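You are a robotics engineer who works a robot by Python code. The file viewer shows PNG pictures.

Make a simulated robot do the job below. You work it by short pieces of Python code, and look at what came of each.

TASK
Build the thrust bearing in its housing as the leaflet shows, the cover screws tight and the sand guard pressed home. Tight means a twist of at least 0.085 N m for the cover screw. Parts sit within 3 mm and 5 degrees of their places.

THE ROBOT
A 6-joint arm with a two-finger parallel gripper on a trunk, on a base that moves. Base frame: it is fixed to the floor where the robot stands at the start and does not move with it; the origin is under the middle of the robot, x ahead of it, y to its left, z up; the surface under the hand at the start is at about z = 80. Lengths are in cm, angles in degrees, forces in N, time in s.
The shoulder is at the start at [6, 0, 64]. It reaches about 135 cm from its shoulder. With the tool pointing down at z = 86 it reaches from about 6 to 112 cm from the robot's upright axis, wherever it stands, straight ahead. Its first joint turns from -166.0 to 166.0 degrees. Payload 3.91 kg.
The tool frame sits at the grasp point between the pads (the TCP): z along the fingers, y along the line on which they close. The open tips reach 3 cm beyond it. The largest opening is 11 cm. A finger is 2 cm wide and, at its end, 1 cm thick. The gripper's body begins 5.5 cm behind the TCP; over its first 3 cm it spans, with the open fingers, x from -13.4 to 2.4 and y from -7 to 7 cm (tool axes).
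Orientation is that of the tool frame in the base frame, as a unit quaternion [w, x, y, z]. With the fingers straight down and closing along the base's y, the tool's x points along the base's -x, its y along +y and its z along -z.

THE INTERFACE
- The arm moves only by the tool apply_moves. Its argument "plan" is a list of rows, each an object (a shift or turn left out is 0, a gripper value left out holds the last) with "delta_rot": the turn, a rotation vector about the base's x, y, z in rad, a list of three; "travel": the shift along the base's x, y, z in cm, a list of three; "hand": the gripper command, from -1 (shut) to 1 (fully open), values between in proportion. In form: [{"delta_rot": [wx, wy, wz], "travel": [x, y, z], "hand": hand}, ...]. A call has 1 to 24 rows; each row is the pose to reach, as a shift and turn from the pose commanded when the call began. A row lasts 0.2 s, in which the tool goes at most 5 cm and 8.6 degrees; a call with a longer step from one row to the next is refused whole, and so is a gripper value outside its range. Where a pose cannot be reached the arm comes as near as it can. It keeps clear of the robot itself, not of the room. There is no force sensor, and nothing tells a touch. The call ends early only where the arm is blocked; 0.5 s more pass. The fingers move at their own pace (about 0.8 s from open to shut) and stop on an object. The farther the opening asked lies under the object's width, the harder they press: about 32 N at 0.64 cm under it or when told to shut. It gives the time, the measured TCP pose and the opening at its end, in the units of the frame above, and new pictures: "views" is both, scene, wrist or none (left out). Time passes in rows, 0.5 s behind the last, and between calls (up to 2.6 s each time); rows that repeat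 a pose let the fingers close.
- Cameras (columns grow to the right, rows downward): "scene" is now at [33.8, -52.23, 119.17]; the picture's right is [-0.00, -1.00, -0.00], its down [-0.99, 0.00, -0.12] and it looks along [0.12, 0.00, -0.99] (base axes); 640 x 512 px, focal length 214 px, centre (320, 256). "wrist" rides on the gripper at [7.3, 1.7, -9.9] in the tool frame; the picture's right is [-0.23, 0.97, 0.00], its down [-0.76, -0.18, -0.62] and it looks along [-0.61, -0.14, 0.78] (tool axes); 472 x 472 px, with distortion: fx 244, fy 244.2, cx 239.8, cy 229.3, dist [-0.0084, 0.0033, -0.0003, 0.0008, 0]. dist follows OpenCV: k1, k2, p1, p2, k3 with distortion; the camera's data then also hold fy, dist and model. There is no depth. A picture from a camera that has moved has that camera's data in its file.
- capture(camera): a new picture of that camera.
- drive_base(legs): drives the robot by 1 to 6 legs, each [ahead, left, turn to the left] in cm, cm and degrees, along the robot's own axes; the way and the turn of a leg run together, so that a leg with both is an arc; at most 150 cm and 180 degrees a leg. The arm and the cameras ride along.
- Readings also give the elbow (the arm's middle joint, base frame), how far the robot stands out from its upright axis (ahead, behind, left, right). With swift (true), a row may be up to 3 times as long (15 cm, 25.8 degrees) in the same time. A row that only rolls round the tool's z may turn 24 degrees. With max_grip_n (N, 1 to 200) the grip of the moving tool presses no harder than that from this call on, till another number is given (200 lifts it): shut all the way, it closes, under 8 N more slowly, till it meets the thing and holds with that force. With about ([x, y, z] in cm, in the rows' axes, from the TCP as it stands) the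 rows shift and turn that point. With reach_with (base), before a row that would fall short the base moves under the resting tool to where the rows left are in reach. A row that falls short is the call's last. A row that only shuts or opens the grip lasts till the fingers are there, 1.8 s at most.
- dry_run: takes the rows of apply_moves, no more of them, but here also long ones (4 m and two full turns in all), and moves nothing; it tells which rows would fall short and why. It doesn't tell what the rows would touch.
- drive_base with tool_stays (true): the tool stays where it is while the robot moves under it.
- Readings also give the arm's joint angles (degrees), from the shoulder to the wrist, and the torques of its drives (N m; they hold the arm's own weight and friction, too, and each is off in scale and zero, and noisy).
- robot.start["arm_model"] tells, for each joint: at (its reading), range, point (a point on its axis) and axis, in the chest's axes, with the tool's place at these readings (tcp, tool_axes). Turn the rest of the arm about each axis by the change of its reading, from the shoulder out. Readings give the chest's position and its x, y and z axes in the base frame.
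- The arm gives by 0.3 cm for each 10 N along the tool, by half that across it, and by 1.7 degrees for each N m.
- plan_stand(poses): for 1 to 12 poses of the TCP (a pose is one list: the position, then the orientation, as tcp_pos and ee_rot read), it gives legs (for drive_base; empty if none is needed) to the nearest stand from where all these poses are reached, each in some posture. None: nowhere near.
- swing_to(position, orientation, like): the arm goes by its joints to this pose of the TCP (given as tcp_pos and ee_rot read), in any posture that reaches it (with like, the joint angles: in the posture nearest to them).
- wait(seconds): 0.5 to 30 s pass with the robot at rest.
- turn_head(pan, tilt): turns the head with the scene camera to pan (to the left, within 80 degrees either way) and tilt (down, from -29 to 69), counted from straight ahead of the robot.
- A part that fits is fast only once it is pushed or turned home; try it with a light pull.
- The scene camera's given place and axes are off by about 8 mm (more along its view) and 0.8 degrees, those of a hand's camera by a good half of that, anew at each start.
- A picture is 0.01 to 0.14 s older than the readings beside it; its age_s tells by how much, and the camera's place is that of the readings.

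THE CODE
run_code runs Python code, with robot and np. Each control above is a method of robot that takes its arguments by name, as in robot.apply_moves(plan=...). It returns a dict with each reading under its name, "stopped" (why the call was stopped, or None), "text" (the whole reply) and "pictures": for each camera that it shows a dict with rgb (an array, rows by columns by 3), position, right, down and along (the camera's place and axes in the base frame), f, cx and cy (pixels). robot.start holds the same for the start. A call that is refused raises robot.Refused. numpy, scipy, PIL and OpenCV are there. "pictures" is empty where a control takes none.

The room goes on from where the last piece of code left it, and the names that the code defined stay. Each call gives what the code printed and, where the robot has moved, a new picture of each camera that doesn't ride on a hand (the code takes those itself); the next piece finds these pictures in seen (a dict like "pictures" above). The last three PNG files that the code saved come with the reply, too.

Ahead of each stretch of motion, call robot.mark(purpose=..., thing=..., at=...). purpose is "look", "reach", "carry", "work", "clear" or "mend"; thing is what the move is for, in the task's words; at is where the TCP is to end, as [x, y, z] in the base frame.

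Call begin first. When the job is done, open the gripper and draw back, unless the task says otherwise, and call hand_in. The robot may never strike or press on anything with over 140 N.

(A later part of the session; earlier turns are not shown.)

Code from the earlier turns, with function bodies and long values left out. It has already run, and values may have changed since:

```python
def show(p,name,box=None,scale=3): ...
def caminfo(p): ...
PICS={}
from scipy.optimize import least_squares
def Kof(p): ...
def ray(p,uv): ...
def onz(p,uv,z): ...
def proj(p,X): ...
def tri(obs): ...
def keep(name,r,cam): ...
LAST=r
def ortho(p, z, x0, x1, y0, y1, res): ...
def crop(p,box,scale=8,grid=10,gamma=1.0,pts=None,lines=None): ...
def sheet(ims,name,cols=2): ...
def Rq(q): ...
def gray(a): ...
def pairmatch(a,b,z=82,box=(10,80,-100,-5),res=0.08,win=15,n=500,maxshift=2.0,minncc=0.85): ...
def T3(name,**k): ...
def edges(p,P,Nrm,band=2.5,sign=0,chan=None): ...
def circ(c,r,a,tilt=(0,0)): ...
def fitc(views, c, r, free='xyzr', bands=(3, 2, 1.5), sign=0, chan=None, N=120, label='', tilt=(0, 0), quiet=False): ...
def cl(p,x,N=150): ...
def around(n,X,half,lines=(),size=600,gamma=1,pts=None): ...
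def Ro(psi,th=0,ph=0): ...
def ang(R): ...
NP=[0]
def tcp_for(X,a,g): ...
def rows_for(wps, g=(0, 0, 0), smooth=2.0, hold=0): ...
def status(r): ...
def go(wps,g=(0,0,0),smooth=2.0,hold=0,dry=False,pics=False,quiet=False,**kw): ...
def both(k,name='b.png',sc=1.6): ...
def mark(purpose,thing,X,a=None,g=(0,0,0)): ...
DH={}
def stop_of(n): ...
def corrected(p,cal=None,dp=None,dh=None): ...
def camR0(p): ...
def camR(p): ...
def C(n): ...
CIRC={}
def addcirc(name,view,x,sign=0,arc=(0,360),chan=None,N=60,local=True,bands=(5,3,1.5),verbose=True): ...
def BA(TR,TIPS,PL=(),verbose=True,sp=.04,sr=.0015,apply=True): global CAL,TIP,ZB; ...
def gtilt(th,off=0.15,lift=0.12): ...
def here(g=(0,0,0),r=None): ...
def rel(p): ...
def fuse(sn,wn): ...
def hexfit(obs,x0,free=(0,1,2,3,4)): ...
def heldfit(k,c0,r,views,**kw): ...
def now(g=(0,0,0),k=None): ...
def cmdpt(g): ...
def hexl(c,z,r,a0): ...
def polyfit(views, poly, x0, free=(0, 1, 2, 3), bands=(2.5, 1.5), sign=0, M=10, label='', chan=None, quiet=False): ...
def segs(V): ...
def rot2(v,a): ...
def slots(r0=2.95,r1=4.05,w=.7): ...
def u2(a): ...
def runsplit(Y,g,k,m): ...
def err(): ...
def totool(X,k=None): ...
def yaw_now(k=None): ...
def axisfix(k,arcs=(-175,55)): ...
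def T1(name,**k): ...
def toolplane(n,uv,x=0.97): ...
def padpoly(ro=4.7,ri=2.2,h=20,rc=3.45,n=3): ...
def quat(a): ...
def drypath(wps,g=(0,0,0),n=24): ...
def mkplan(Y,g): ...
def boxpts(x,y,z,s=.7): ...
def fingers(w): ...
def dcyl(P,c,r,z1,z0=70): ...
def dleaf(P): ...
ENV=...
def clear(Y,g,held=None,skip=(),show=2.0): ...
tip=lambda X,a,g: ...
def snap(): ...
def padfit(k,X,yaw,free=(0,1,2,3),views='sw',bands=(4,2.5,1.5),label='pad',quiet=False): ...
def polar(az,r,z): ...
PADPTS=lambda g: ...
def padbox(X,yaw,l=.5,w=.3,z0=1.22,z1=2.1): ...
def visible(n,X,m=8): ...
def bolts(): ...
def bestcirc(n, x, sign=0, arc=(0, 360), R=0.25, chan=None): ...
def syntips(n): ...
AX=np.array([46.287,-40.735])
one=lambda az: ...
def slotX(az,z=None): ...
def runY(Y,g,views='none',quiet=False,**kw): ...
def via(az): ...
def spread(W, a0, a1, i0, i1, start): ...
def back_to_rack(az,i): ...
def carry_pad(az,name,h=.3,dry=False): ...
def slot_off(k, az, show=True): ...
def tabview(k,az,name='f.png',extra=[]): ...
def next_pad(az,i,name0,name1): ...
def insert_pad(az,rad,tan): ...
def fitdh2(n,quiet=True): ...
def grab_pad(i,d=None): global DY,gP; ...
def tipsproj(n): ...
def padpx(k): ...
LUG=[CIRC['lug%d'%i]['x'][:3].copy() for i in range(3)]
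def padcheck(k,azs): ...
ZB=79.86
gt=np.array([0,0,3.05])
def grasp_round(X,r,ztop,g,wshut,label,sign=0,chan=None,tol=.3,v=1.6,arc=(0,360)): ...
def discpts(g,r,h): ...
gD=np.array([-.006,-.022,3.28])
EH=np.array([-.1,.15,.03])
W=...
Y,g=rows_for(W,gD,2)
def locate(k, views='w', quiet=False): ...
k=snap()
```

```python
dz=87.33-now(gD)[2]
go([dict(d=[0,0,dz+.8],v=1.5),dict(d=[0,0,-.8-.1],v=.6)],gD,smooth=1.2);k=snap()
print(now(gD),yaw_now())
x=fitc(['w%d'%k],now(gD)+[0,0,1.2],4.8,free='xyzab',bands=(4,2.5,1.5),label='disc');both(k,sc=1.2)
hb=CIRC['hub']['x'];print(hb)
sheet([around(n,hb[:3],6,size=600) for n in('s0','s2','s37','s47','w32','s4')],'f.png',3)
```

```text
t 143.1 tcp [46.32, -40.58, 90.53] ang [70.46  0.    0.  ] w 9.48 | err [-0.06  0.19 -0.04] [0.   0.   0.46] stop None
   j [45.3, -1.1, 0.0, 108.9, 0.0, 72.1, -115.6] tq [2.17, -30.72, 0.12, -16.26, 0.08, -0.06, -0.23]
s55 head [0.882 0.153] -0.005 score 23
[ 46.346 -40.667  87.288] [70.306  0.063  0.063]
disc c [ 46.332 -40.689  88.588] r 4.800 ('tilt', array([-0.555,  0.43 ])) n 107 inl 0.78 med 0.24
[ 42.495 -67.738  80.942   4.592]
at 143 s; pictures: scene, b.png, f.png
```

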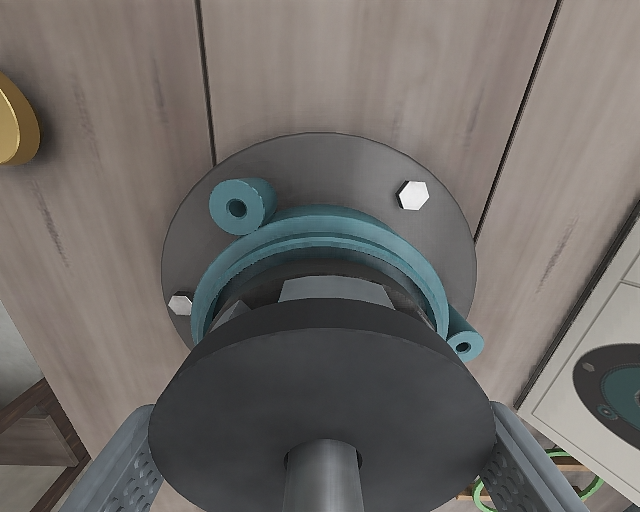

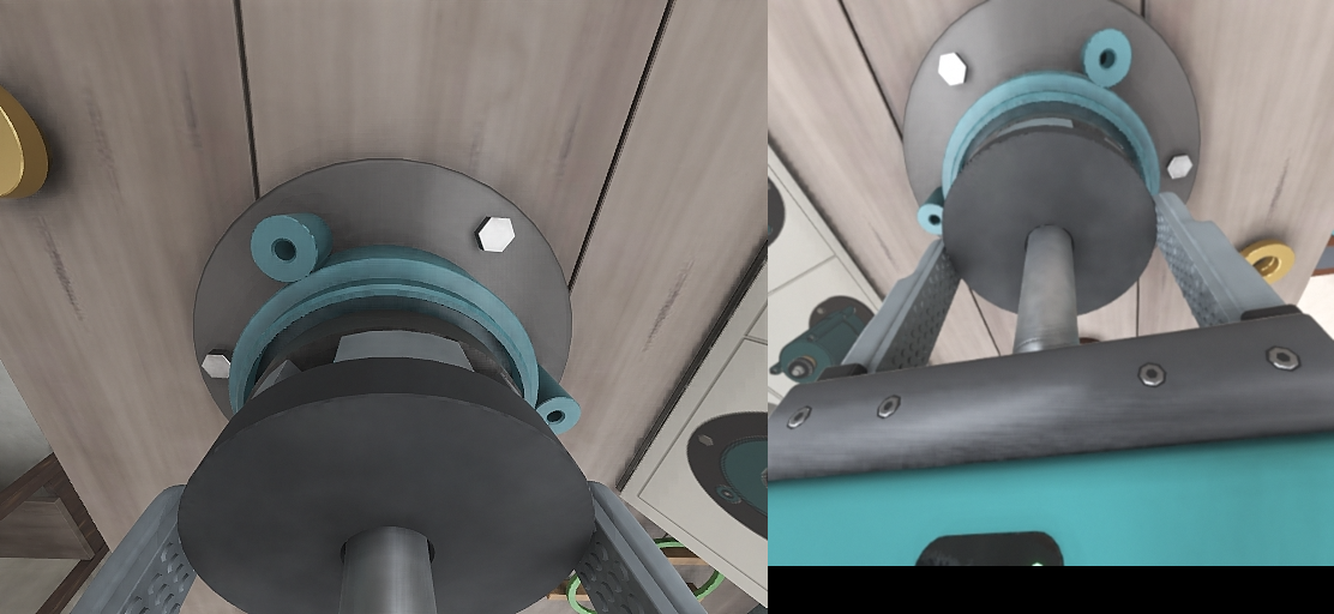

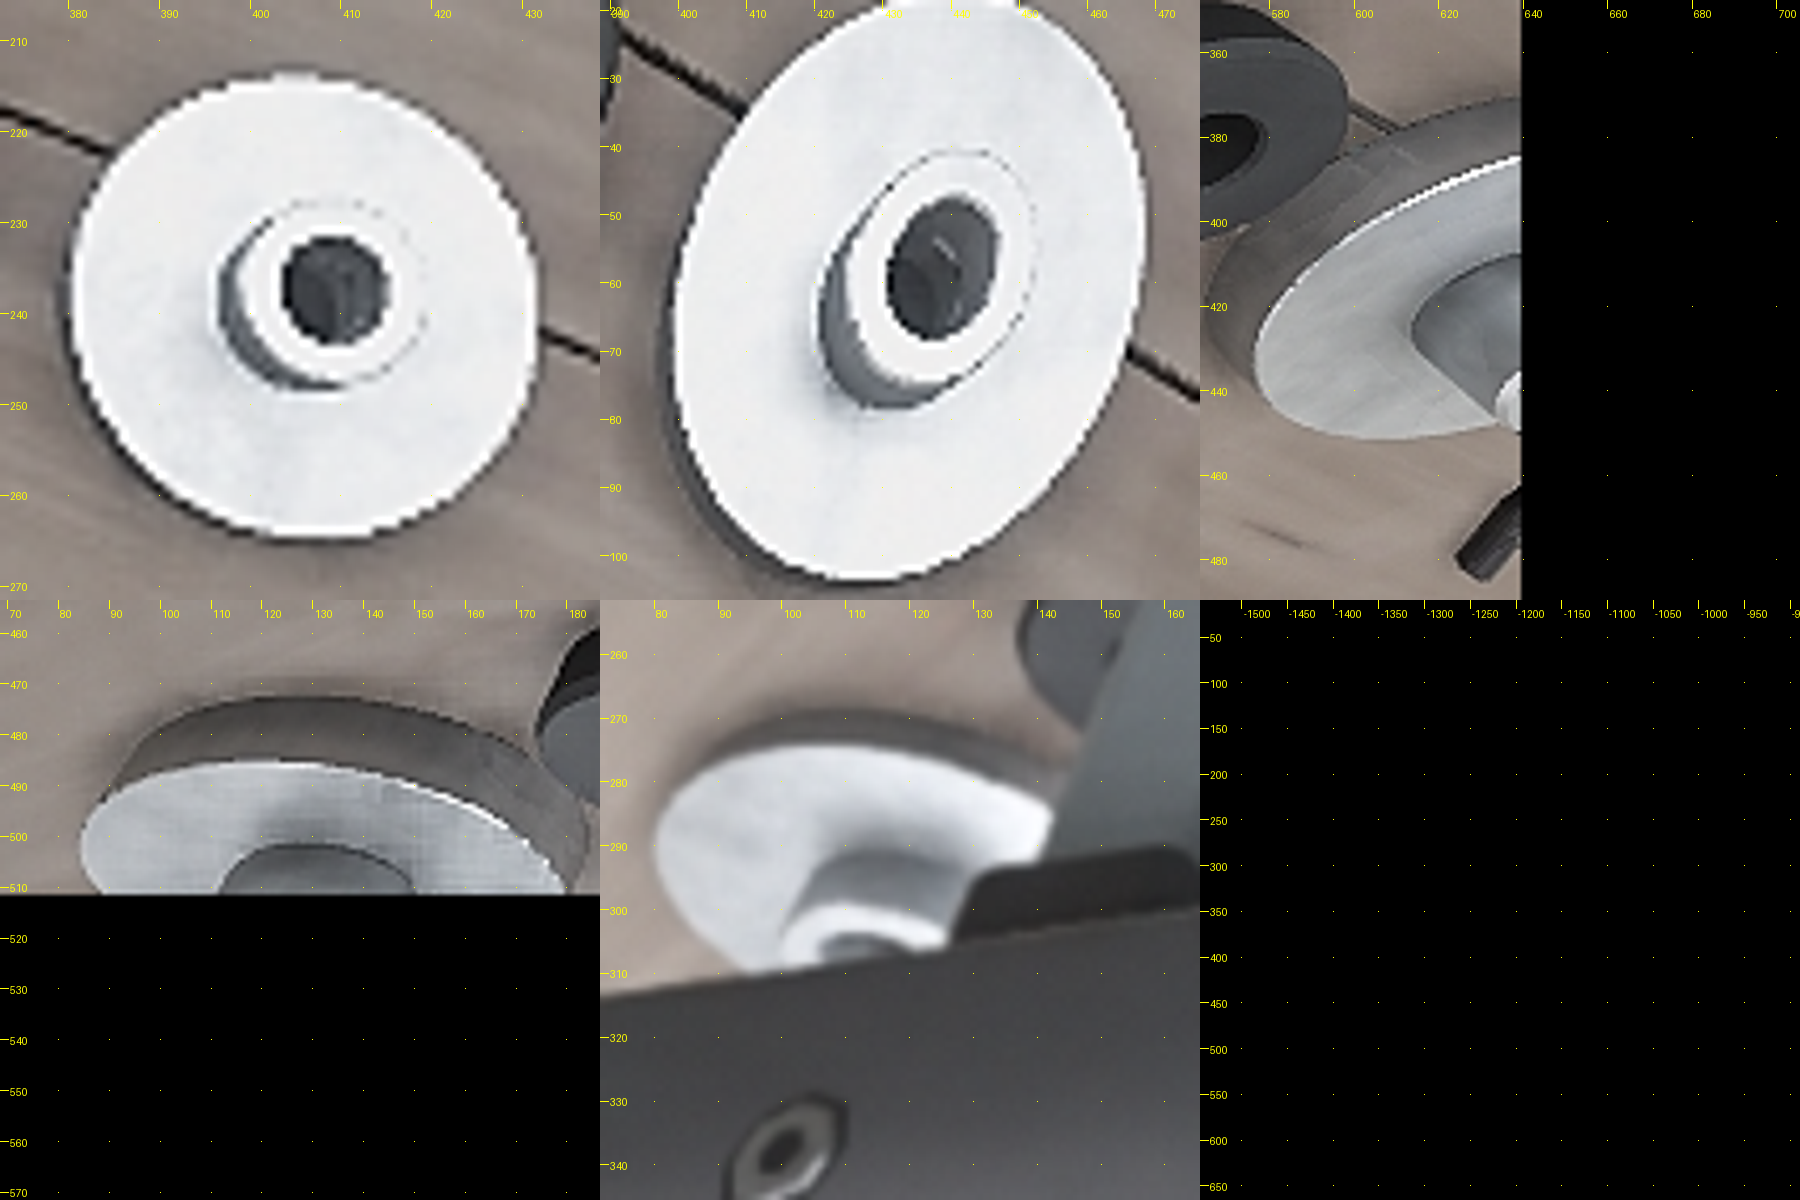

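```python
HB=np.array([42.5,-67.73,80.88]);st=cmdpt(gt);ENV['stack']=lambda P:dcyl(P,AX,4.8,88.53)
W=[dict(w=10.8,n=1.5),dict(n=1),dict(d=[0,0,7.5],v=3),dict(p=[45.6,-46,97.5],a=(68,0),w=9,v=3.5),dict(p=HB+[.1,-.15,7.5],a=(62,0),w=5.2),dict(p=HB+[.1,-.15,3.8],v=2)]
Y,g=rows_for(W,gt,1.6);clear(Y,g)
mark('clear','dark disc',st+[0,0,8],None,gt);runY(Y[:6],g,quiet=True);mark('reach','bright disc with hub',HB+[0,0,.15],(62,0),gt);runY(Y[6:],g);k=snap()
x=fitc(['w%d'%k],HB,4.6,free='xyz',bands=(8,4,2,1.5),sign=-1,label='disc')
xh=fitc(['w%d'%k,'s%d'%k],[*x[:2],82.3],1.05,free='xyzr',bands=(8,4,2,1.5),sign=1,label='bore')
xo=fitc([('s%d'%k,-20,140)],xh[:3],1.7,free='r',bands=(8,4,2,1.5),sign=-1,label='hub')
sheet([around('s%d'%k,x[:3],6.5,[x,xh,xo],size=700),around('w%d'%k,x[:3],7,[x,xh,xo],size=700)],'f.png')
```

```text
16 rows; near: {('palm', 'shaft'): (0.92, 1), ('fing', 'stack'): (-0.33, 16)}
t 147.8 tcp [42.54, -67.89, 87.69] ang [62.16 -0.31  0.08] w 5.19 | err [-0.06 -0.01 -0.04] [ 0.31 -0.08  0.16] stop None
   j [61.8, 18.2, 0.0, 87.8, 0.2, 74.1, -124.0] tq [2.11, -51.88, 0.28, -15.63, 0.03, 0.02, -0.24]
s56 head [0.218 0.435] -0.058 score 51
disc c [ 42.536 -67.769  80.879] r 4.600  n 112 inl 0.94 med 0.15
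bore c [ 42.536 -67.777  82.225] r 1.030  n 240 inl 0.80 med 0.24
hub c [ 42.536 -67.777  82.225] r 1.774  n 51 inl 0.80 med 0.21
at 148 s; pictures: scene, f.png
```

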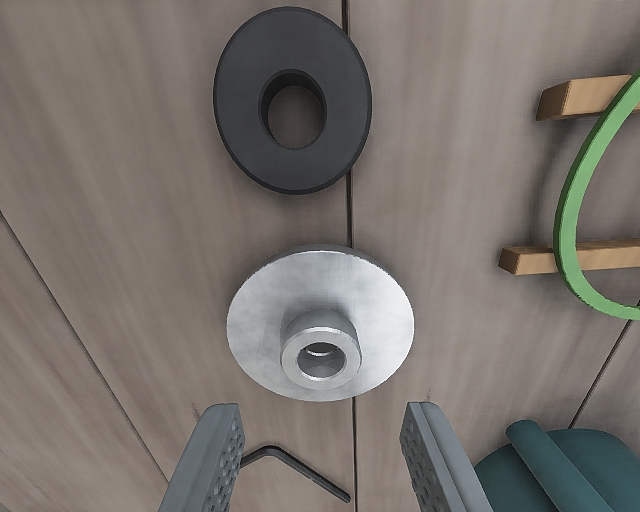

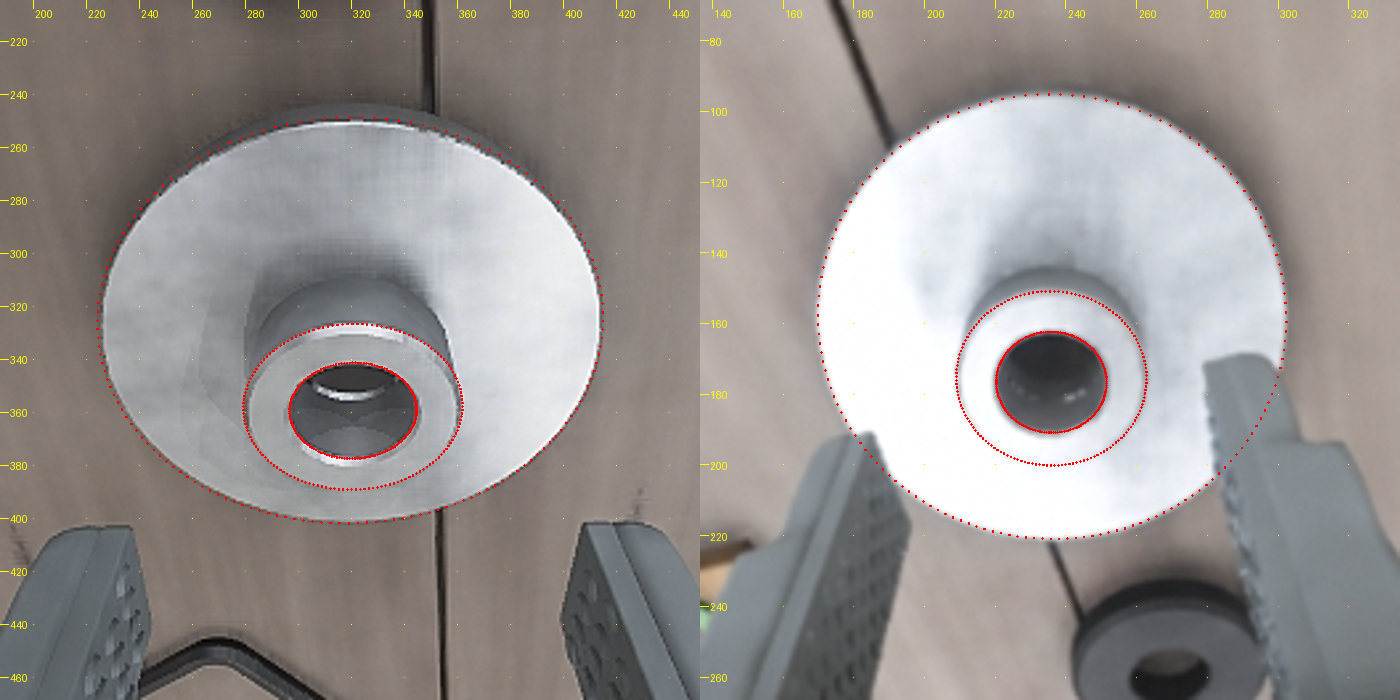

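```python
t=grasp_round([42.536,-67.772,81.1],4.6,80.88,gt,2.7,'disc',sign=-1,arc=(150,330))
if t is not None and abs(LAST['width']-3.5)<.2:
    xh=fitc(['w%d'%(NP[0]+2)],[*now(gt)[:2],82.23],1.03,free='xy',bands=(4,2,1.5),sign=1,label='bore');print(totool(xh[:3]))
    gD=t+[0,0,1.02];gD[:2]=(t[:2]+totool(xh[:3])[:2])/2;EH=np.array([-.12,.08,.05])
    W=[dict(d=[0,0,3],v=2),dict(p=[43.5,-58,94],a=(58,0)),dict(p=[45.6,-46,97.3],a=(52,0)),dict(p=np.r_[AX,96.9]-EH,a=(50,0),v=2.5),dict(p=np.r_[AX,95.5]-EH,v=1.2)]
    Y,g=rows_for(W,gD,2);clear(Y,g,discpts(gD,4.6,1.0))
    mark('carry','bright disc with hub',[*AX,88.53],(50,0),gD);runY(Y,g);k=snap()
    print(now(gD),yaw_now());locate(k,'ws')
    xh=fitc(['w%d'%k],now(gD)+[0,0,2.37],1.03,free='xy',bands=(4,2,1.5),sign=1,label='bore');both(k,sc=1.2)
```

```text
t 149.0 tcp [42.49, -67.59, 84.13] ang [62.16 -0.31  0.08] w 5.19 | err [-0.13  0.2  -0.05] [ 0.31 -0.08  0.16] stop None
   j [61.7, 18.8, 0.0, 90.7, 0.2, 70.6, -123.9] tq [1.85, -51.75, 0.09, -16.54, 0.2, -0.11, -0.32]
s57 head [0.217 0.42 ] -0.059 score 44
disc c [ 42.549 -67.745  80.88 ] r 4.600  n 60 inl 1.00 med 0.11
off [ 0.03  -0.146] z 0.030652711248706055
t 150.6 tcp [42.45, -67.57, 84.09] ang [62.16  0.16 -0.04] w 3.56 | err [-0.17  0.22 -0.09] [-0.16  0.04  0.16] stop None
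   j [61.7, 18.7, 0.0, 91.0, 0.0, 70.1, -123.7] tq [0.46, -52.16, -0.06, -15.54, 0.44, 0.15, -0.31]
s58 head [0.235 0.52 ] -0.046 score 39
disc c [ 42.419 -67.675  80.88 ] r 4.600  n 60 inl 1.00 med 0.17
top centre in tool [ 0.103 -0.002  3.239] width 3.56
bore c [ 42.427 -67.7    82.23 ] r 1.030  n 108 inl 0.77 med 0.16
[ 0.125 -0.02   1.889]
14 rows; near: {('fing', 'shaft'): (1.58, 13), ('fing', 'bench'): (1.81, 14), ('held', 'shaft'): (1.82, 9), ('held', 'bench'): (0.55, 14)}
t 153.9 tcp [46.35, -40.62, 99.74] ang [49.9  -0.35  0.21] w 3.56 | err [-0.12  0.1   0.03] [ 0.41 -0.06 -0.1 ] stop None
   j [45.3, -2.3, 0.0, 100.5, 0.3, 81.9, -95.3] tq [2.4, -30.76, 0.17, -18.75, 0.28, -0.17, -0.24]
s59 head [0.15  0.505] -0.05 score 45
[ 46.32  -40.638  95.558] [49.903 -0.271  0.222]
w59 lug 1 [0.009 0.042] 0.97
s59 lug 0 [0.058 0.07 ] 0.95
s59 lug 2 [ 0.096 -0.007] 0.78
bore c [ 46.314 -40.667  97.928] r 1.030  n 101 inl 0.67 med 0.27
at 154 s; pictures: scene, b.png
```

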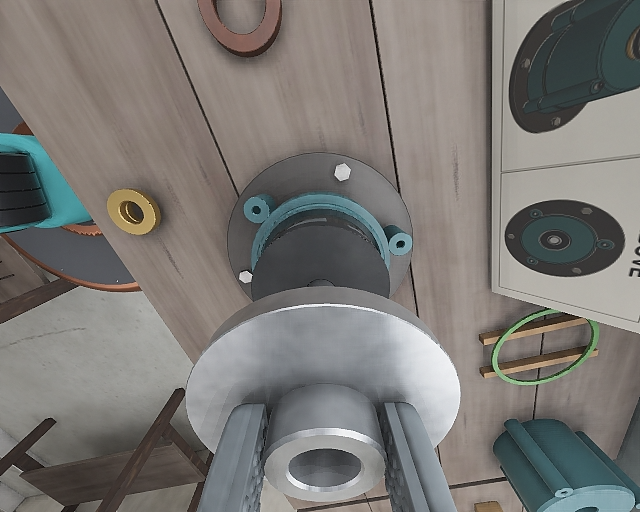

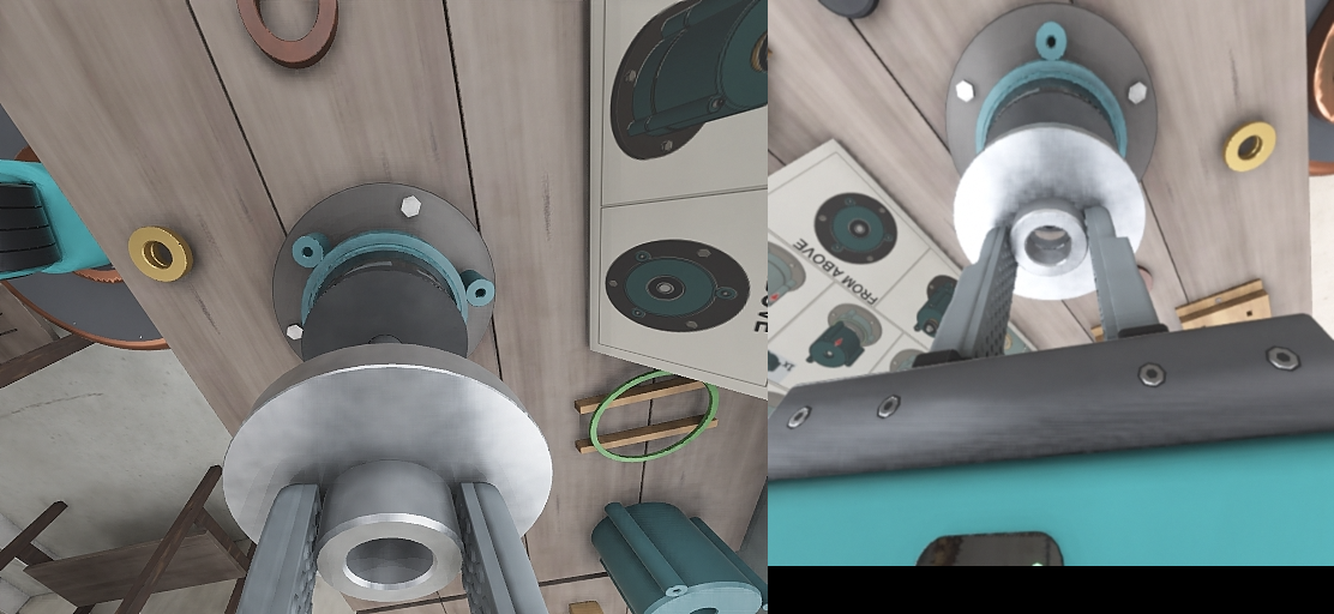

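```python
def slide_down(g,d0,zseat,fit,enter=1.8,over=.08,v=1.5):
    z0=now(g)[2];e0=err()
    go([dict(d=[d0[0],d0[1],-.25],n=1.2),dict(d=[0,0,-(enter-.25)],v=.6)],g,smooth=.8);k=snap()
    print('entered',now(g),'lag',(err()-e0).round(2));ok=fit(k)
    if not ok or (err()-e0)[2]>.3: both(k);return False
    dz=zseat-now(g)[2]
    go([dict(d=[0,0,dz+.7],v=v),dict(d=[0,0,-.7-over],v=.6)],g,smooth=1.2);k=snap()
    print('seated',now(g),yaw_now());fit(k);both(k,sc=1.2);return True
def fit_hub(k):
    x=fitc([('w%d'%k,110,350)],now(gD)+[0,0,1.02],4.6,free='xyz',bands=(4,2.5,1.5),sign=-1,label='disc');return abs(x[2]-now(gD)[2]-1.02)<.25
slide_down(gD,(0,-.04),88.53,fit_hub,enter=2.2)
br=fitc(['s18','s19','s20','w47','w8','w14'],[54.15,-22.45,80.8],2.82,bands=(5,2.5,1.5),label='brown')
bri=fitc(['s18','s19','w8','w14'],br[:3],1.85,free='xyr',bands=(4,2.5,1.5),label='brown hole')
```

```text
t 155.4 tcp [46.43, -40.73, 97.67] ang [49.9  -0.25  0.26] w 3.56 | err [-0.04  0.03  0.16] [ 0.36  0.04 -0.1 ] stop None
   j [45.4, -2.1, 0.0, 102.5, 0.3, 79.7, -95.4] tq [2.2, -31.03, 0.15, -18.46, 0.06, -0.08, -0.33]
s60 head [0.135 0.508] -0.053 score 44
entered [ 46.331 -40.748  93.397] lag [ 0.02 -0.07  0.04]
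disc c [ 46.34  -40.742  94.371] r 4.600  n 75 inl 0.95 med 0.13
t 156.9 tcp [46.36, -40.6, 92.74] ang [49.9  -0.3   0.11] w 3.56 | err [-0.11  0.16  0.18] [ 0.3  -0.11 -0.1 ] stop None
   j [45.4, -1.5, 0.0, 107.1, 0.3, 74.4, -95.4] tq [1.57, -27.71, -0.44, -17.34, 0.01, 0.41, -0.3]
s61 head [0.142 0.515] -0.056 score 43
seated [ 46.256 -40.71   88.502] [49.899 -0.232  0.134]
disc c [ 46.253 -40.715  89.513] r 4.600  n 74 inl 0.96 med 0.12
brown c [ 54.096 -22.458  80.812] r 2.842  n 551 inl 0.58 med 0.42
brown hole c [ 54.096 -22.478  80.812] r 1.913  n 397 inl 0.62 med 0.38
at 157 s; pictures: scene, b.png
```

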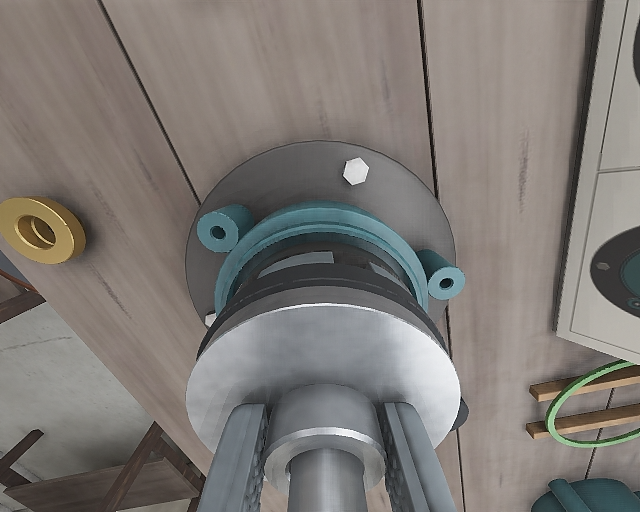

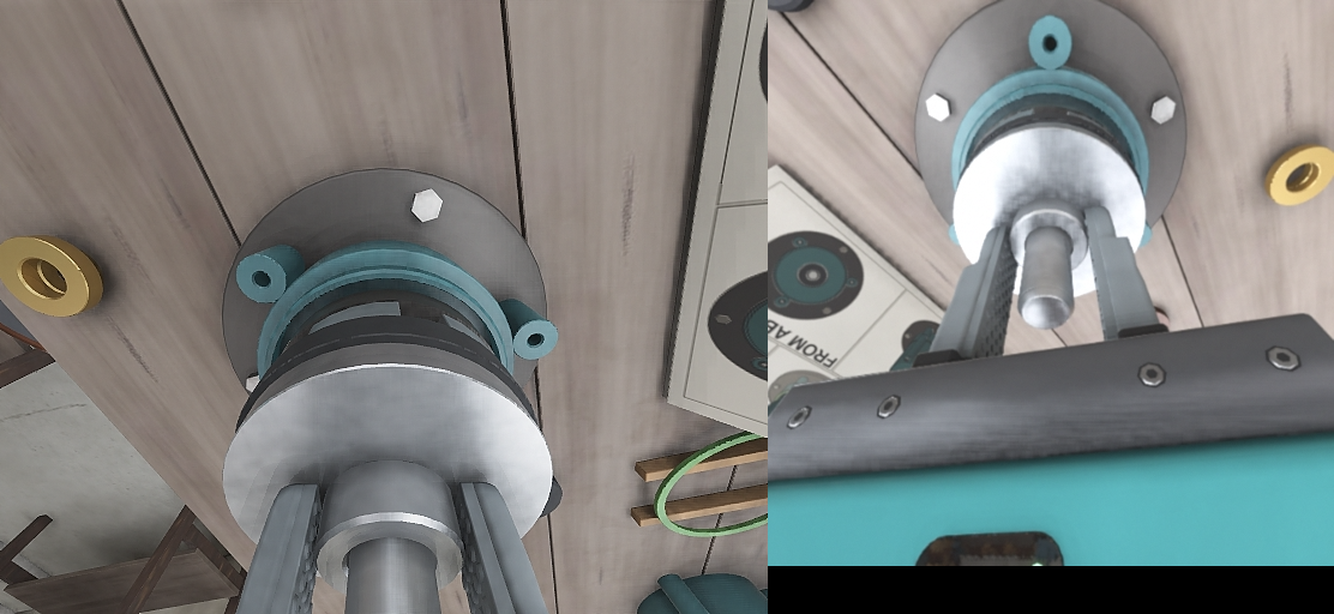

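```python
def dh_from_lugs(k):
    n='s%d'%k;obs=[]
    for i in range(3):
        if visible(n,LUG[i],14):
            x=fitc([n],LUG[i],1.01,free='xy',sign=-1,chan=(0,.5,.5),bands=(4,2.5,1.5),quiet=True);P,Nn=circ(x[:3],1.01,np.linspace(0,6.28,40));uv,nn,ok,b=edges(C(n),P,Nn,1.2,-1,(0,.5,.5))
            if np.mean(ok&(abs(((proj(C(n),P)-uv)*nn).sum(1))<.6))>.55: obs.append((LUG[i],proj(C(n),x[:3])[0]))
    if obs:
        so=least_squares(lambda y:np.concatenate([proj(corrected(PICS[n],None,None,y),X)[0]-uv for X,uv in obs]),DH[n],x_scale=.003);DH[n]=so.x;print(n,np.degrees(so.x),so.fun.round(1))
for k in(53,54,55,59,60,61): dh_from_lugs(k)
go_=fitc(['s0','s1','s59','s60','s61','s56','w0'],[58.9,-68,81.5],6.1,sign=-1,chan=(-1,1,0),bands=(6,3,1.5),label='green o')
gi_=fitc(['s0','s1','s59','s60','s61','s56','w0'],go_[:3],5.5,sign=1,chan=(-1,1,0),bands=(4,3,1.5),label='green i')
T1('cover lug A',s0=(516.6,176.3),s59=(565,492.5),w0=(138.5,273))
sheet([crop(PICS['s59'],(480,405,640,512),5.5,gamma=.7),crop(PICS['s56'],(490,50,640,330),3,gamma=.8,lines=[cl(C('s56'),go_,300),cl(C('s56'),gi_,300)]),crop(PICS['s0'],(465,120,615,240),5.8,gamma=.7),crop(PICS['s59'],(470,300,610,395),6,lines=[cl(C('s59'),go_),cl(C('s59'),gi_)])],'f.png')
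```

```text
s53 [0.221 0.488] [ 0.3  0.3 -0.3 -0.2]
s54 [0.188 0.533] [ 1.   0.6 -0.9 -0.5]
s55 [0.161 0.548] [-0.  0.]
s59 [0.069 0.372] [ 0.4  0.2 -0.4 -0.2]
s60 [0.058 0.506] [ 0.5  0.2 -0.5 -0.2]
s61 [0.106 0.49 ] [ 0.8  0.1 -0.8  0. ]
green o c [ 59.477 -68.368  80.944] r 6.275  n 638 inl 0.77 med 0.27
green i c [ 59.42  -68.318  81.026] r 5.552  n 628 inl 0.62 med 0.34
cover lug A [ 50.81 -82.48  87.6 ] [[0.4, 0.1], [0.5, 0.2], [0.2, -0.2]]
at 157 s; pictures: f.png
```

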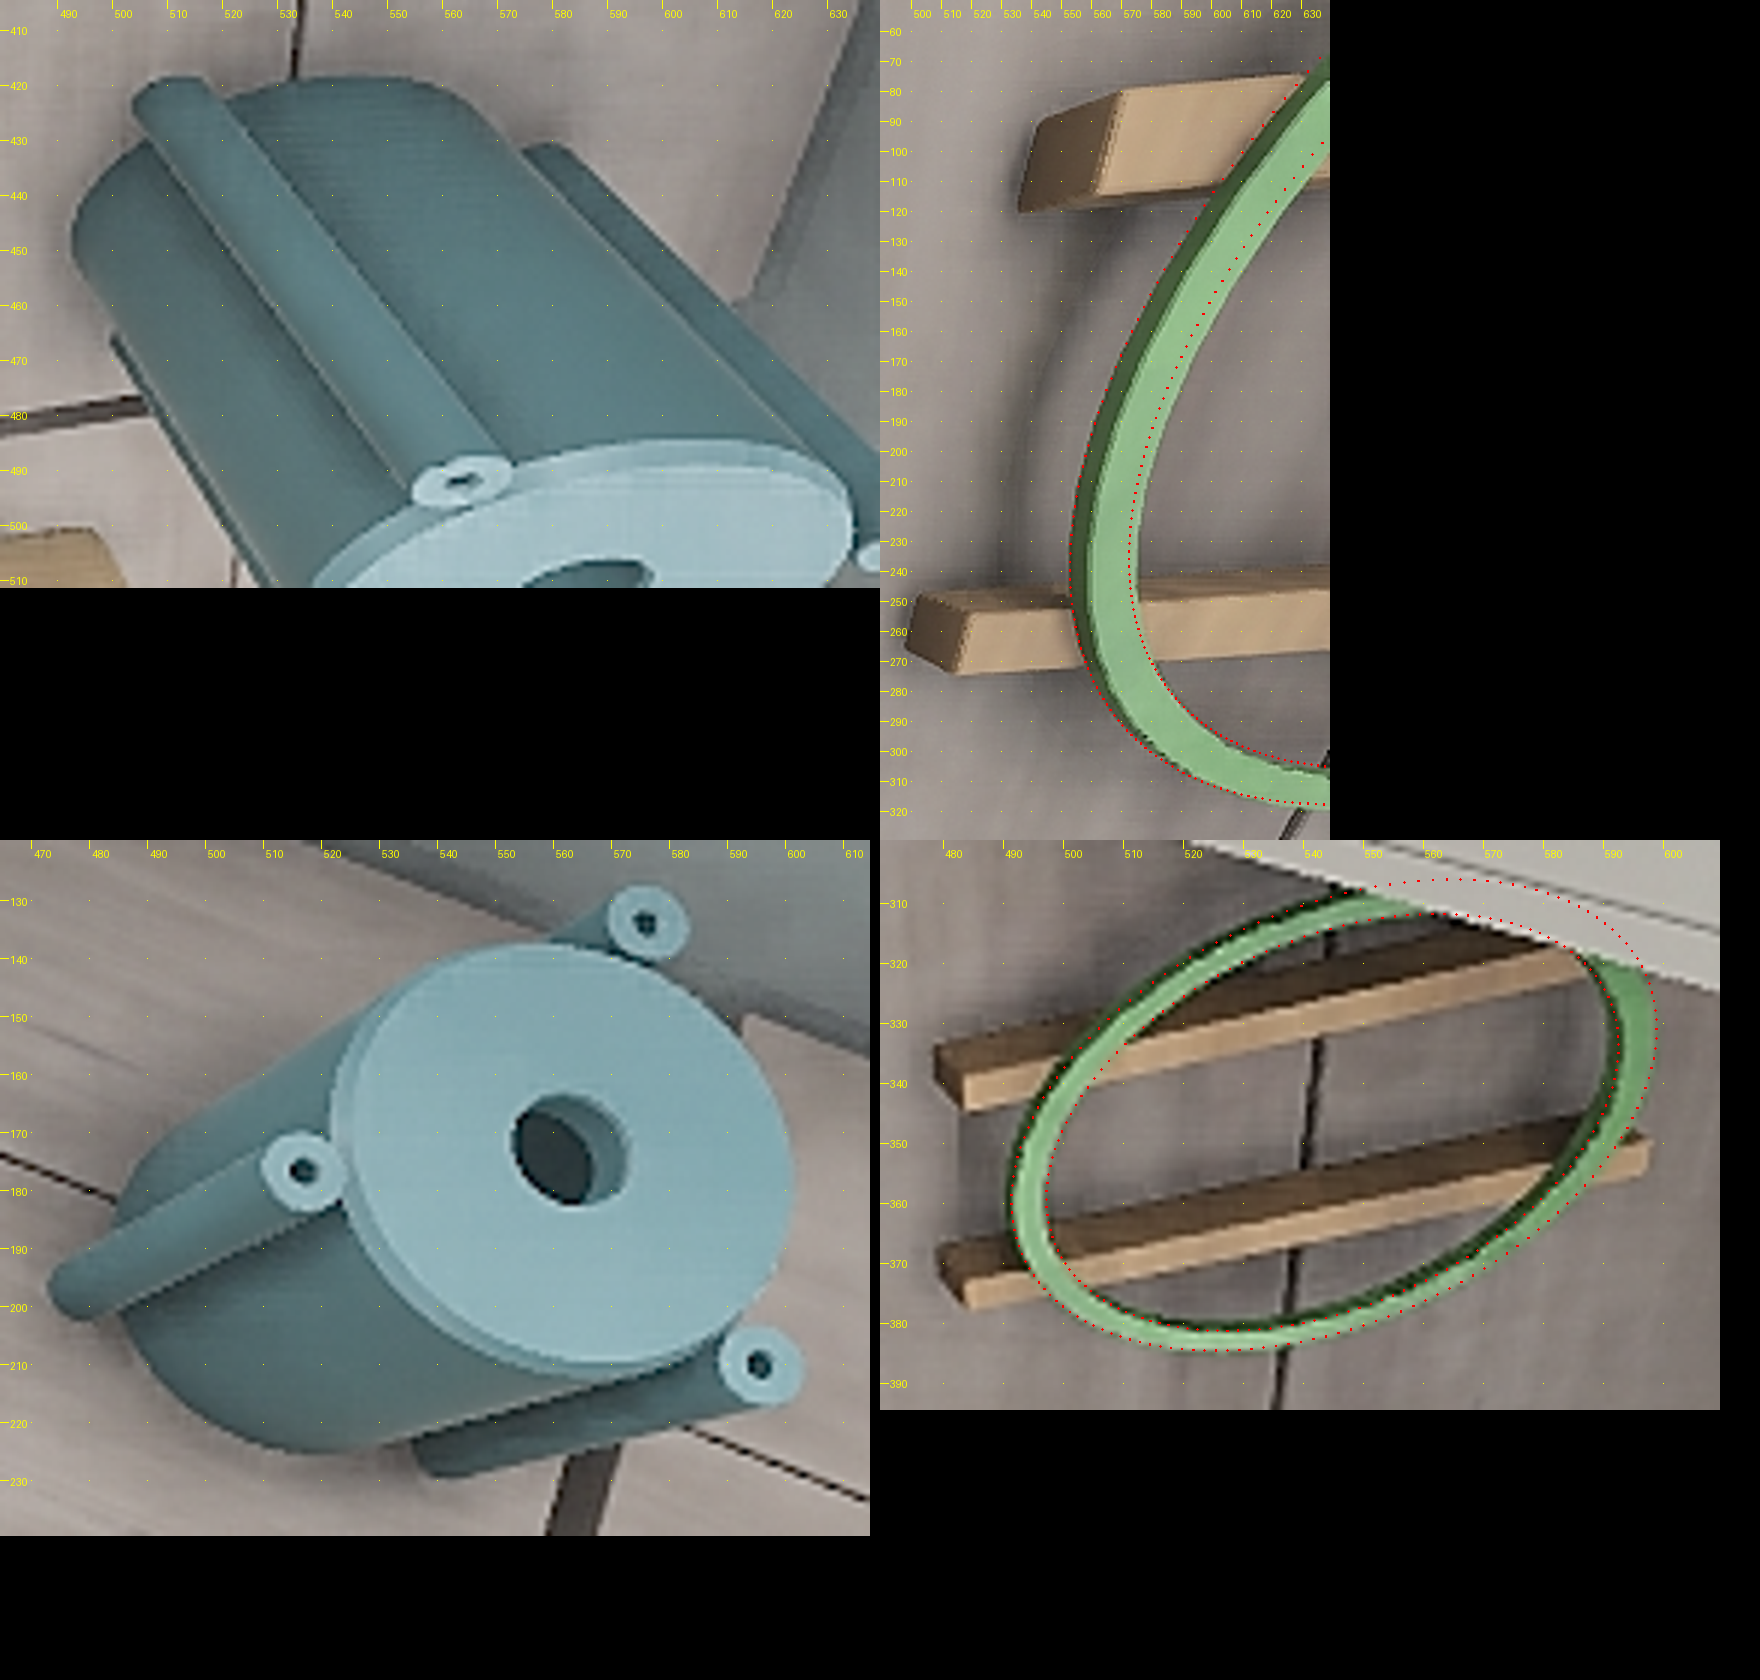

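```python
BR=np.array([54.1,-22.46,ZB]);st=cmdpt(gt);ENV['stack']=lambda P:np.minimum(dcyl(P,AX,4.8,89.52),dcyl(P,AX,1.8,90.9))
ENV['cover']=lambda P:dcyl(P,(52.4,-89.5),8.2,88.3)
W=[dict(w=5.0,n=1.2),dict(n=.8),dict(d=[0,0,5.5],v=3),dict(p=[48,-36.5,97.2],a=(36,0),w=6,v=3.5),dict(p=BR+[.1,-.15,8],a=(-25,0),w=7.4),dict(p=BR+[.1,-.15,3.2],v=2)]
Y,g=rows_for(W,gt,1.6);clear(Y,g,show=2.5)
mark('clear','bright disc with hub',st+[0,0,6],None,gt);runY(Y[:5],g,quiet=True);mark('reach','brown ring',BR+[0,0,.25],(-25,0),gt);runY(Y[5:],g);k=snap()
x=fitc(['w%d'%k,'s%d'%k],BR+[0,0,.97],2.83,free='xyzr',bands=(8,4,2,1.5),label='brown')
xw=fitc(['w%d'%k],BR+[0,0,.97],2.83,free='xy',bands=(8,4,2,1.5),label='brown w')
sheet([around('s%d'%k,x[:3],4.5,[x],size=500),around('w%d'%k,x[:3],5,[x],size=500)],'f.png')
```

```text
18 rows; near: {('head', 'screws'): (2.11, 16), ('fing', 'shaft'): (0.51, 18), ('fing', 'stack'): (-0.31, 18)}
t 162.6 tcp [54.02, -22.39, 86.02] ang [-25.07   0.27   0.17] w 7.36 | err [-0.18  0.22 -0.09] [ 0.27  0.17 -0.07] stop None
   j [25.2, -3.9, 0.0, 116.7, 0.2, 67.3, -0.2] tq [1.5, -23.81, 0.2, -15.25, 0.1, -0.34, -0.24]
s62 head [-0.16  0.06] -0.036 score 64
brown c [ 54.139 -22.468  80.795] r 2.880  n 240 inl 0.73 med 0.25
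brown w c [ 54.087 -22.435  80.83 ] r 2.830  n 116 inl 0.72 med 0.27
at 163 s; pictures: scene, f.png
```

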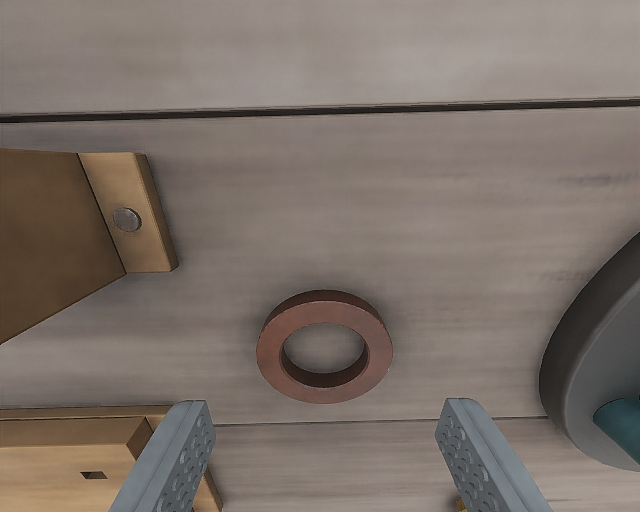

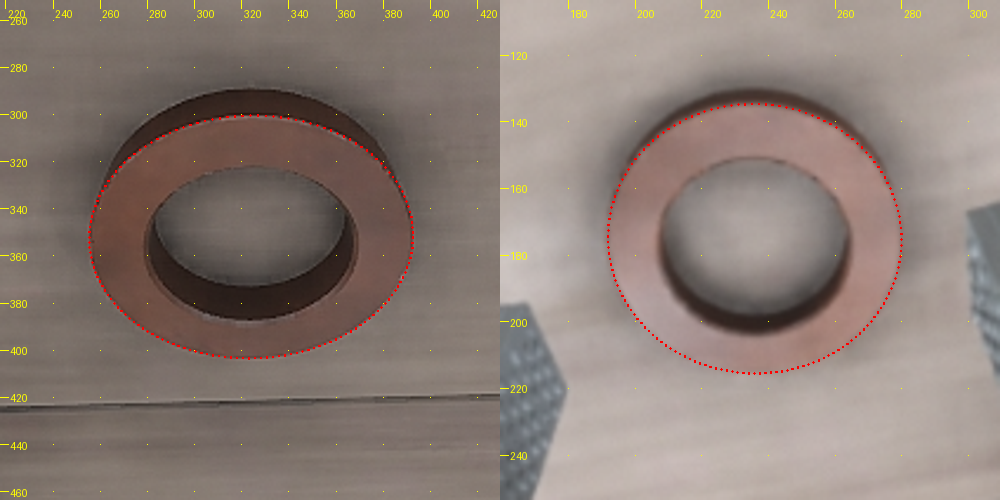

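```python
t=grasp_round([54.12,-22.46,80.12],2.87,80.81,gt,4.9,'brown')
if t is not None and abs(LAST['width']-5.65)<.2:
    gD=t+[0,0,.96];EH=np.array([-.12,.14,.05])
    W=[dict(d=[0,0,3.2],v=2),dict(p=[51.5,-29,93.5],a=(-50,0)),dict(p=[47.6,-37.5,97.2],a=(-85,0)),dict(p=np.r_[AX,96.7]-EH,a=(-100,0),v=2.5),dict(p=np.r_[AX,94.5]-EH,v=1.5),dict(p=np.r_[AX,91.25]-EH,v=1.5)]
    Y,g=rows_for(W,gD,1.8);clear(Y,g,discpts(gD,2.9,1.0),skip=[('held','shaft')])
    mark('carry','brown ring',[*AX,89.52],(-100,0),gD);runY(Y,g);k=snap()
    print(now(gD),yaw_now());locate(k,'ws')
    xh=fitc(['w%d'%k],now(gD)+[0,0,.96],2.87,free='xy',bands=(4,2,1.5),label='ring');both(k,sc=1.2)
```

```text
t 163.9 tcp [54.1, -22.46, 83.31] ang [-25.07   0.16   0.2 ] w 7.36 | err [-0.19  0.18  0.15] [ 0.25  0.06 -0.07] stop None
   j [25.1, -2.7, 0.0, 118.7, 0.2, 64.1, -0.1] tq [1.68, -25.91, -0.08, -15.17, 0.13, -0.37, -0.27]
s63 head [-0.185  0.164] -0.023 score 54
brown c [ 54.056 -22.462  80.81 ] r 2.870  n 114 inl 0.69 med 0.28
off [-0.099 -0.074] z 0.13638893094277194
t 165.3 tcp [54.05, -22.44, 83.31] ang [-25.07  -0.09   0.14] w 5.62 | err [-0.24  0.2   0.15] [ 0.09 -0.14 -0.07] stop None
   j [25.1, -2.9, 0.0, 118.8, 0.2, 63.9, -0.1] tq [1.58, -25.21, -0.05, -16.42, 0.11, -0.16, -0.26]
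s64 head [-0.191  0.16 ] -0.016 score 43
brown c [ 54.129 -22.41   80.81 ] r 2.870  n 114 inl 0.68 med 0.32
top centre in tool [0.021 0.009 2.424] width 5.62
17 rows; near: {('fing', 'shaft'): (1.34, 16), ('fing', 'bench'): (0.86, 17), ('fing', 'stack'): (0.86, 16), ('held', 'bench'): (0.48, 17), ('held', 'stack'): (0.96, 16)}
t 169.1 tcp [46.31, -40.78, 94.66] ang [-100.14    0.23   -0.1 ] w 5.62 | err [-0.08  0.11  0.08] [ 0.25  0.06 -0.14] stop None
   j [45.5, -1.7, 0.0, 105.2, 0.1, 76.6, 54.5] tq [1.22, -26.8, 0.07, -17.0, -0.1, -0.2, -0.21]
s65 head [ 0.287 -0.096] 0.01 score 48
[ 46.333 -40.784  91.313] [-100.039    0.24    -0.124]
w65 lug 0 [ 0.039 -0.023] 0.93
w65 lug 2 [ 0.044 -0.027] 0.82
s65 lug 0 [-0.045 -0.035] 0.93
s65 lug 1 [-0.021 -0.015] 0.85
ring c [ 46.323 -40.755  92.273] r 2.870  n 107 inl 0.58 med 0.42
at 169 s; pictures: scene, b.png
```

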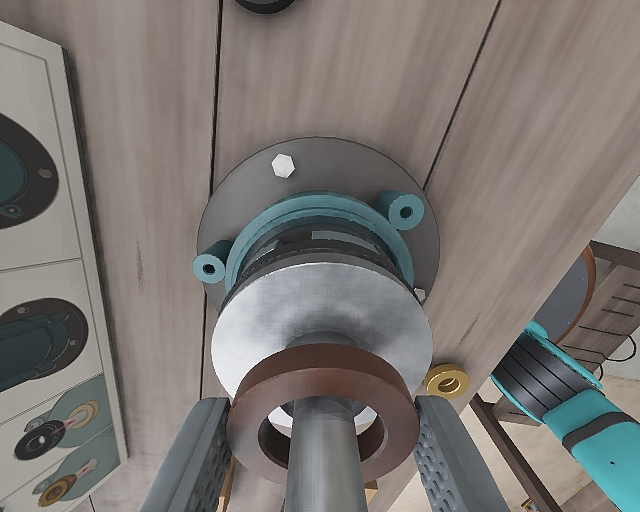

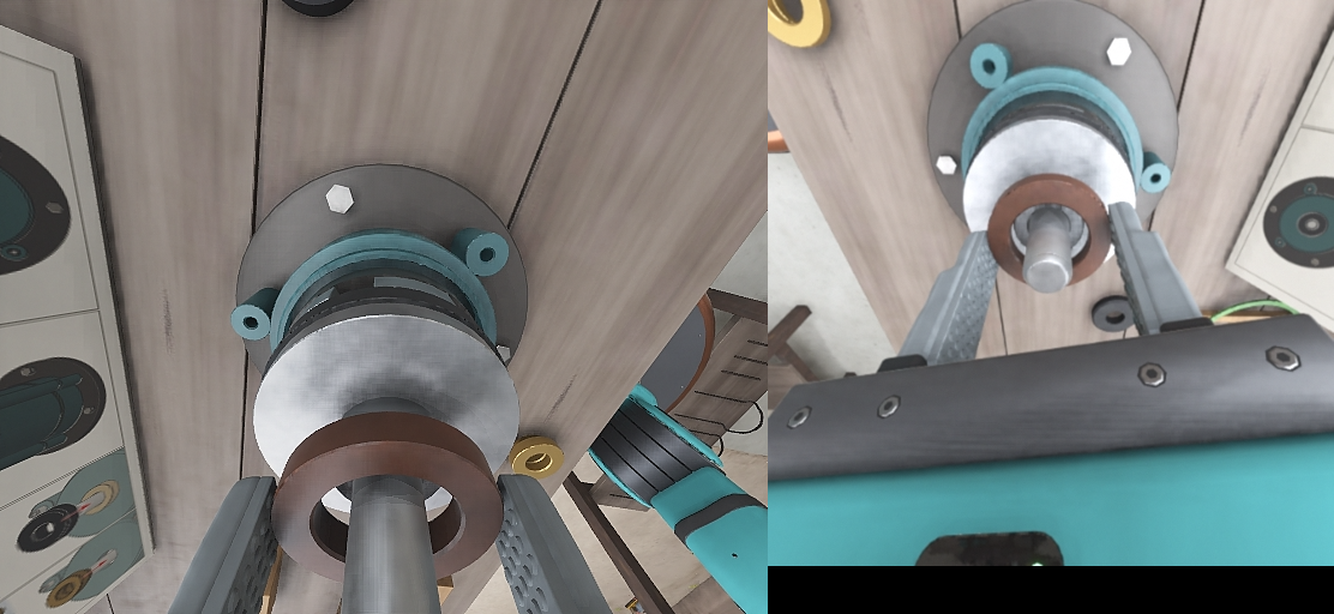

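```python
dz=89.52-now(gD)[2]
go([dict(d=[-.02,.02,dz-.06],v=.55)],gD,smooth=.8);k=snap()
print(now(gD),yaw_now())
xh=fitc(['w%d'%k],now(gD)+[0,0,.96],2.87,free='xyz',bands=(4,2,1.5),label='ring');both(k,sc=1.2)
g1=fitc(['s0','s1','s59','s60','s61','s56','s42','s47'],[59.2,-68.15,81.3],6.15,free='xyz',sign=-1,chan=(0,1,0),bands=(4,3,1.5),label='green o')
g2=fitc(['s0','s1','s59','s60','s61','s56'],g1[:3],5.55,free='xyzr',sign=1,chan=(0,1,0),bands=(4,3,1.5),label='green i')
T1('bar end',s56=(569,80),s59=(483.7,338.7));T1('bar end2',s56=(519,253),s59=(483.7,373));T1('bar bottom',s56=(542,89.5),s59=(478.6,334))
```

```text
t 170.6 tcp [46.24, -40.7, 92.89] ang [-99.98   0.24  -0.1 ] w 5.62 | err [-0.13  0.17  0.16] [0.25 0.06 0.02] stop None
   j [45.4, -1.5, 0.0, 107.0, 0.1, 74.6, 54.5] tq [2.82, -28.14, -0.3, -15.08, -0.01, 0.36, -0.42]
s66 head [ 0.28  -0.022] 0.019 score 44
[ 46.266 -40.646  89.495] [-99.977   0.242  -0.074]
ring c [ 46.281 -40.558  90.569] r 2.870  n 107 inl 0.76 med 0.16
green o c [ 59.421 -68.307  81.042] r 6.150  n 595 inl 0.60 med 0.39
green i c [ 59.45  -68.363  81.013] r 5.613  n 559 inl 0.75 med 0.29
bar end [ 54.49 -62.37  80.7 ] [[-1.4, 0.1], [0.3, 0.1]]
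bar end2 [ 52.03 -67.87  80.71] [[-1.5, -0.5], [0.5, 0.2]]
bar bottom [ 54.44 -62.36  79.85] [[-1.0, 0.1], [0.3, 0.1]]
at 171 s; pictures: scene, b.png
```

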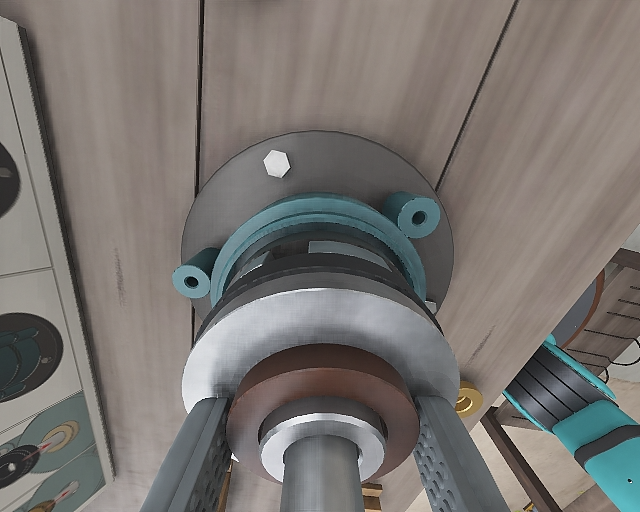

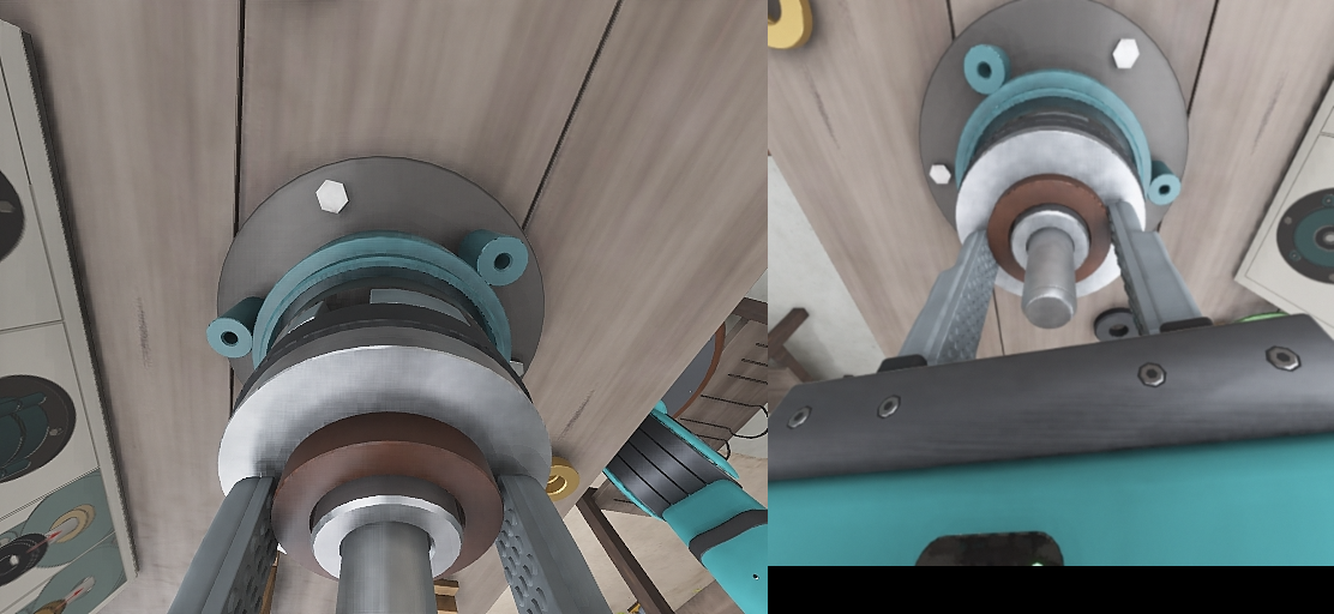

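```python
wa,wb=onz(C('s0'),(400,72),ZB),onz(C('s0'),(520,121),ZB);print(wa,wb,(wa-np.r_[59.45,-68.35,0])@u2(-23.7),(wb-np.r_[59.45,-68.35,0])@u2(-23.7))
WALL=min(wa@u2(-23.7),wb@u2(-23.7));ENV['wall']=lambda P:WALL-P@u2(-23.7)
ENV['stack']=lambda P:np.minimum(dcyl(P,AX,4.8,89.52),dcyl(P,AX,2.9,90.9))
GR=np.array([59.45,-68.35,80.72]);gG=np.array([3.87,0,2.9]);st=cmdpt(gt);aG=(-190,0)
T=tip(GR,aG,gG)+[.1,-.15,0]+.7*u2(-190)
W=[dict(w=7.2,n=1.2),dict(n=.8),dict(d=[0,0,5.2],v=3),dict(p=[47,-45.5,97.2],a=(-114,0),w=8,v=3.5),dict(p=T+[-2,1.5,8.5],a=(-180,0),w=11),dict(p=T+[0,0,3],a=aG,v=2.2)]
Y,g=rows_for(W,gt,1.6);clear(Y,g,show=4)
print(robot.dry_run(plan=mkplan(Y,g))['text'])
```

```text
[ 77.296 -68.906  79.86 ] [ 66.411 -92.174  79.86 ] 16.563923226121616 15.950331221421239
19 rows; near: {('palm', 'shaft'): (3.08, 1), ('palm', 'leaflet'): (3.45, 18), ('head', 'shaft'): (3.62, 19), ('wcam', 'leaflet'): (2.18, 14), ('fing', 'shaft'): (1.66, 19), ('fing', 'leaflet'): (3.96, 18), ('fing', 'bench'): (3.76, 18), ('fing', 'stack'): (-0.26, 19)}
every row is in reach
at 171 s; pictures: scene
```

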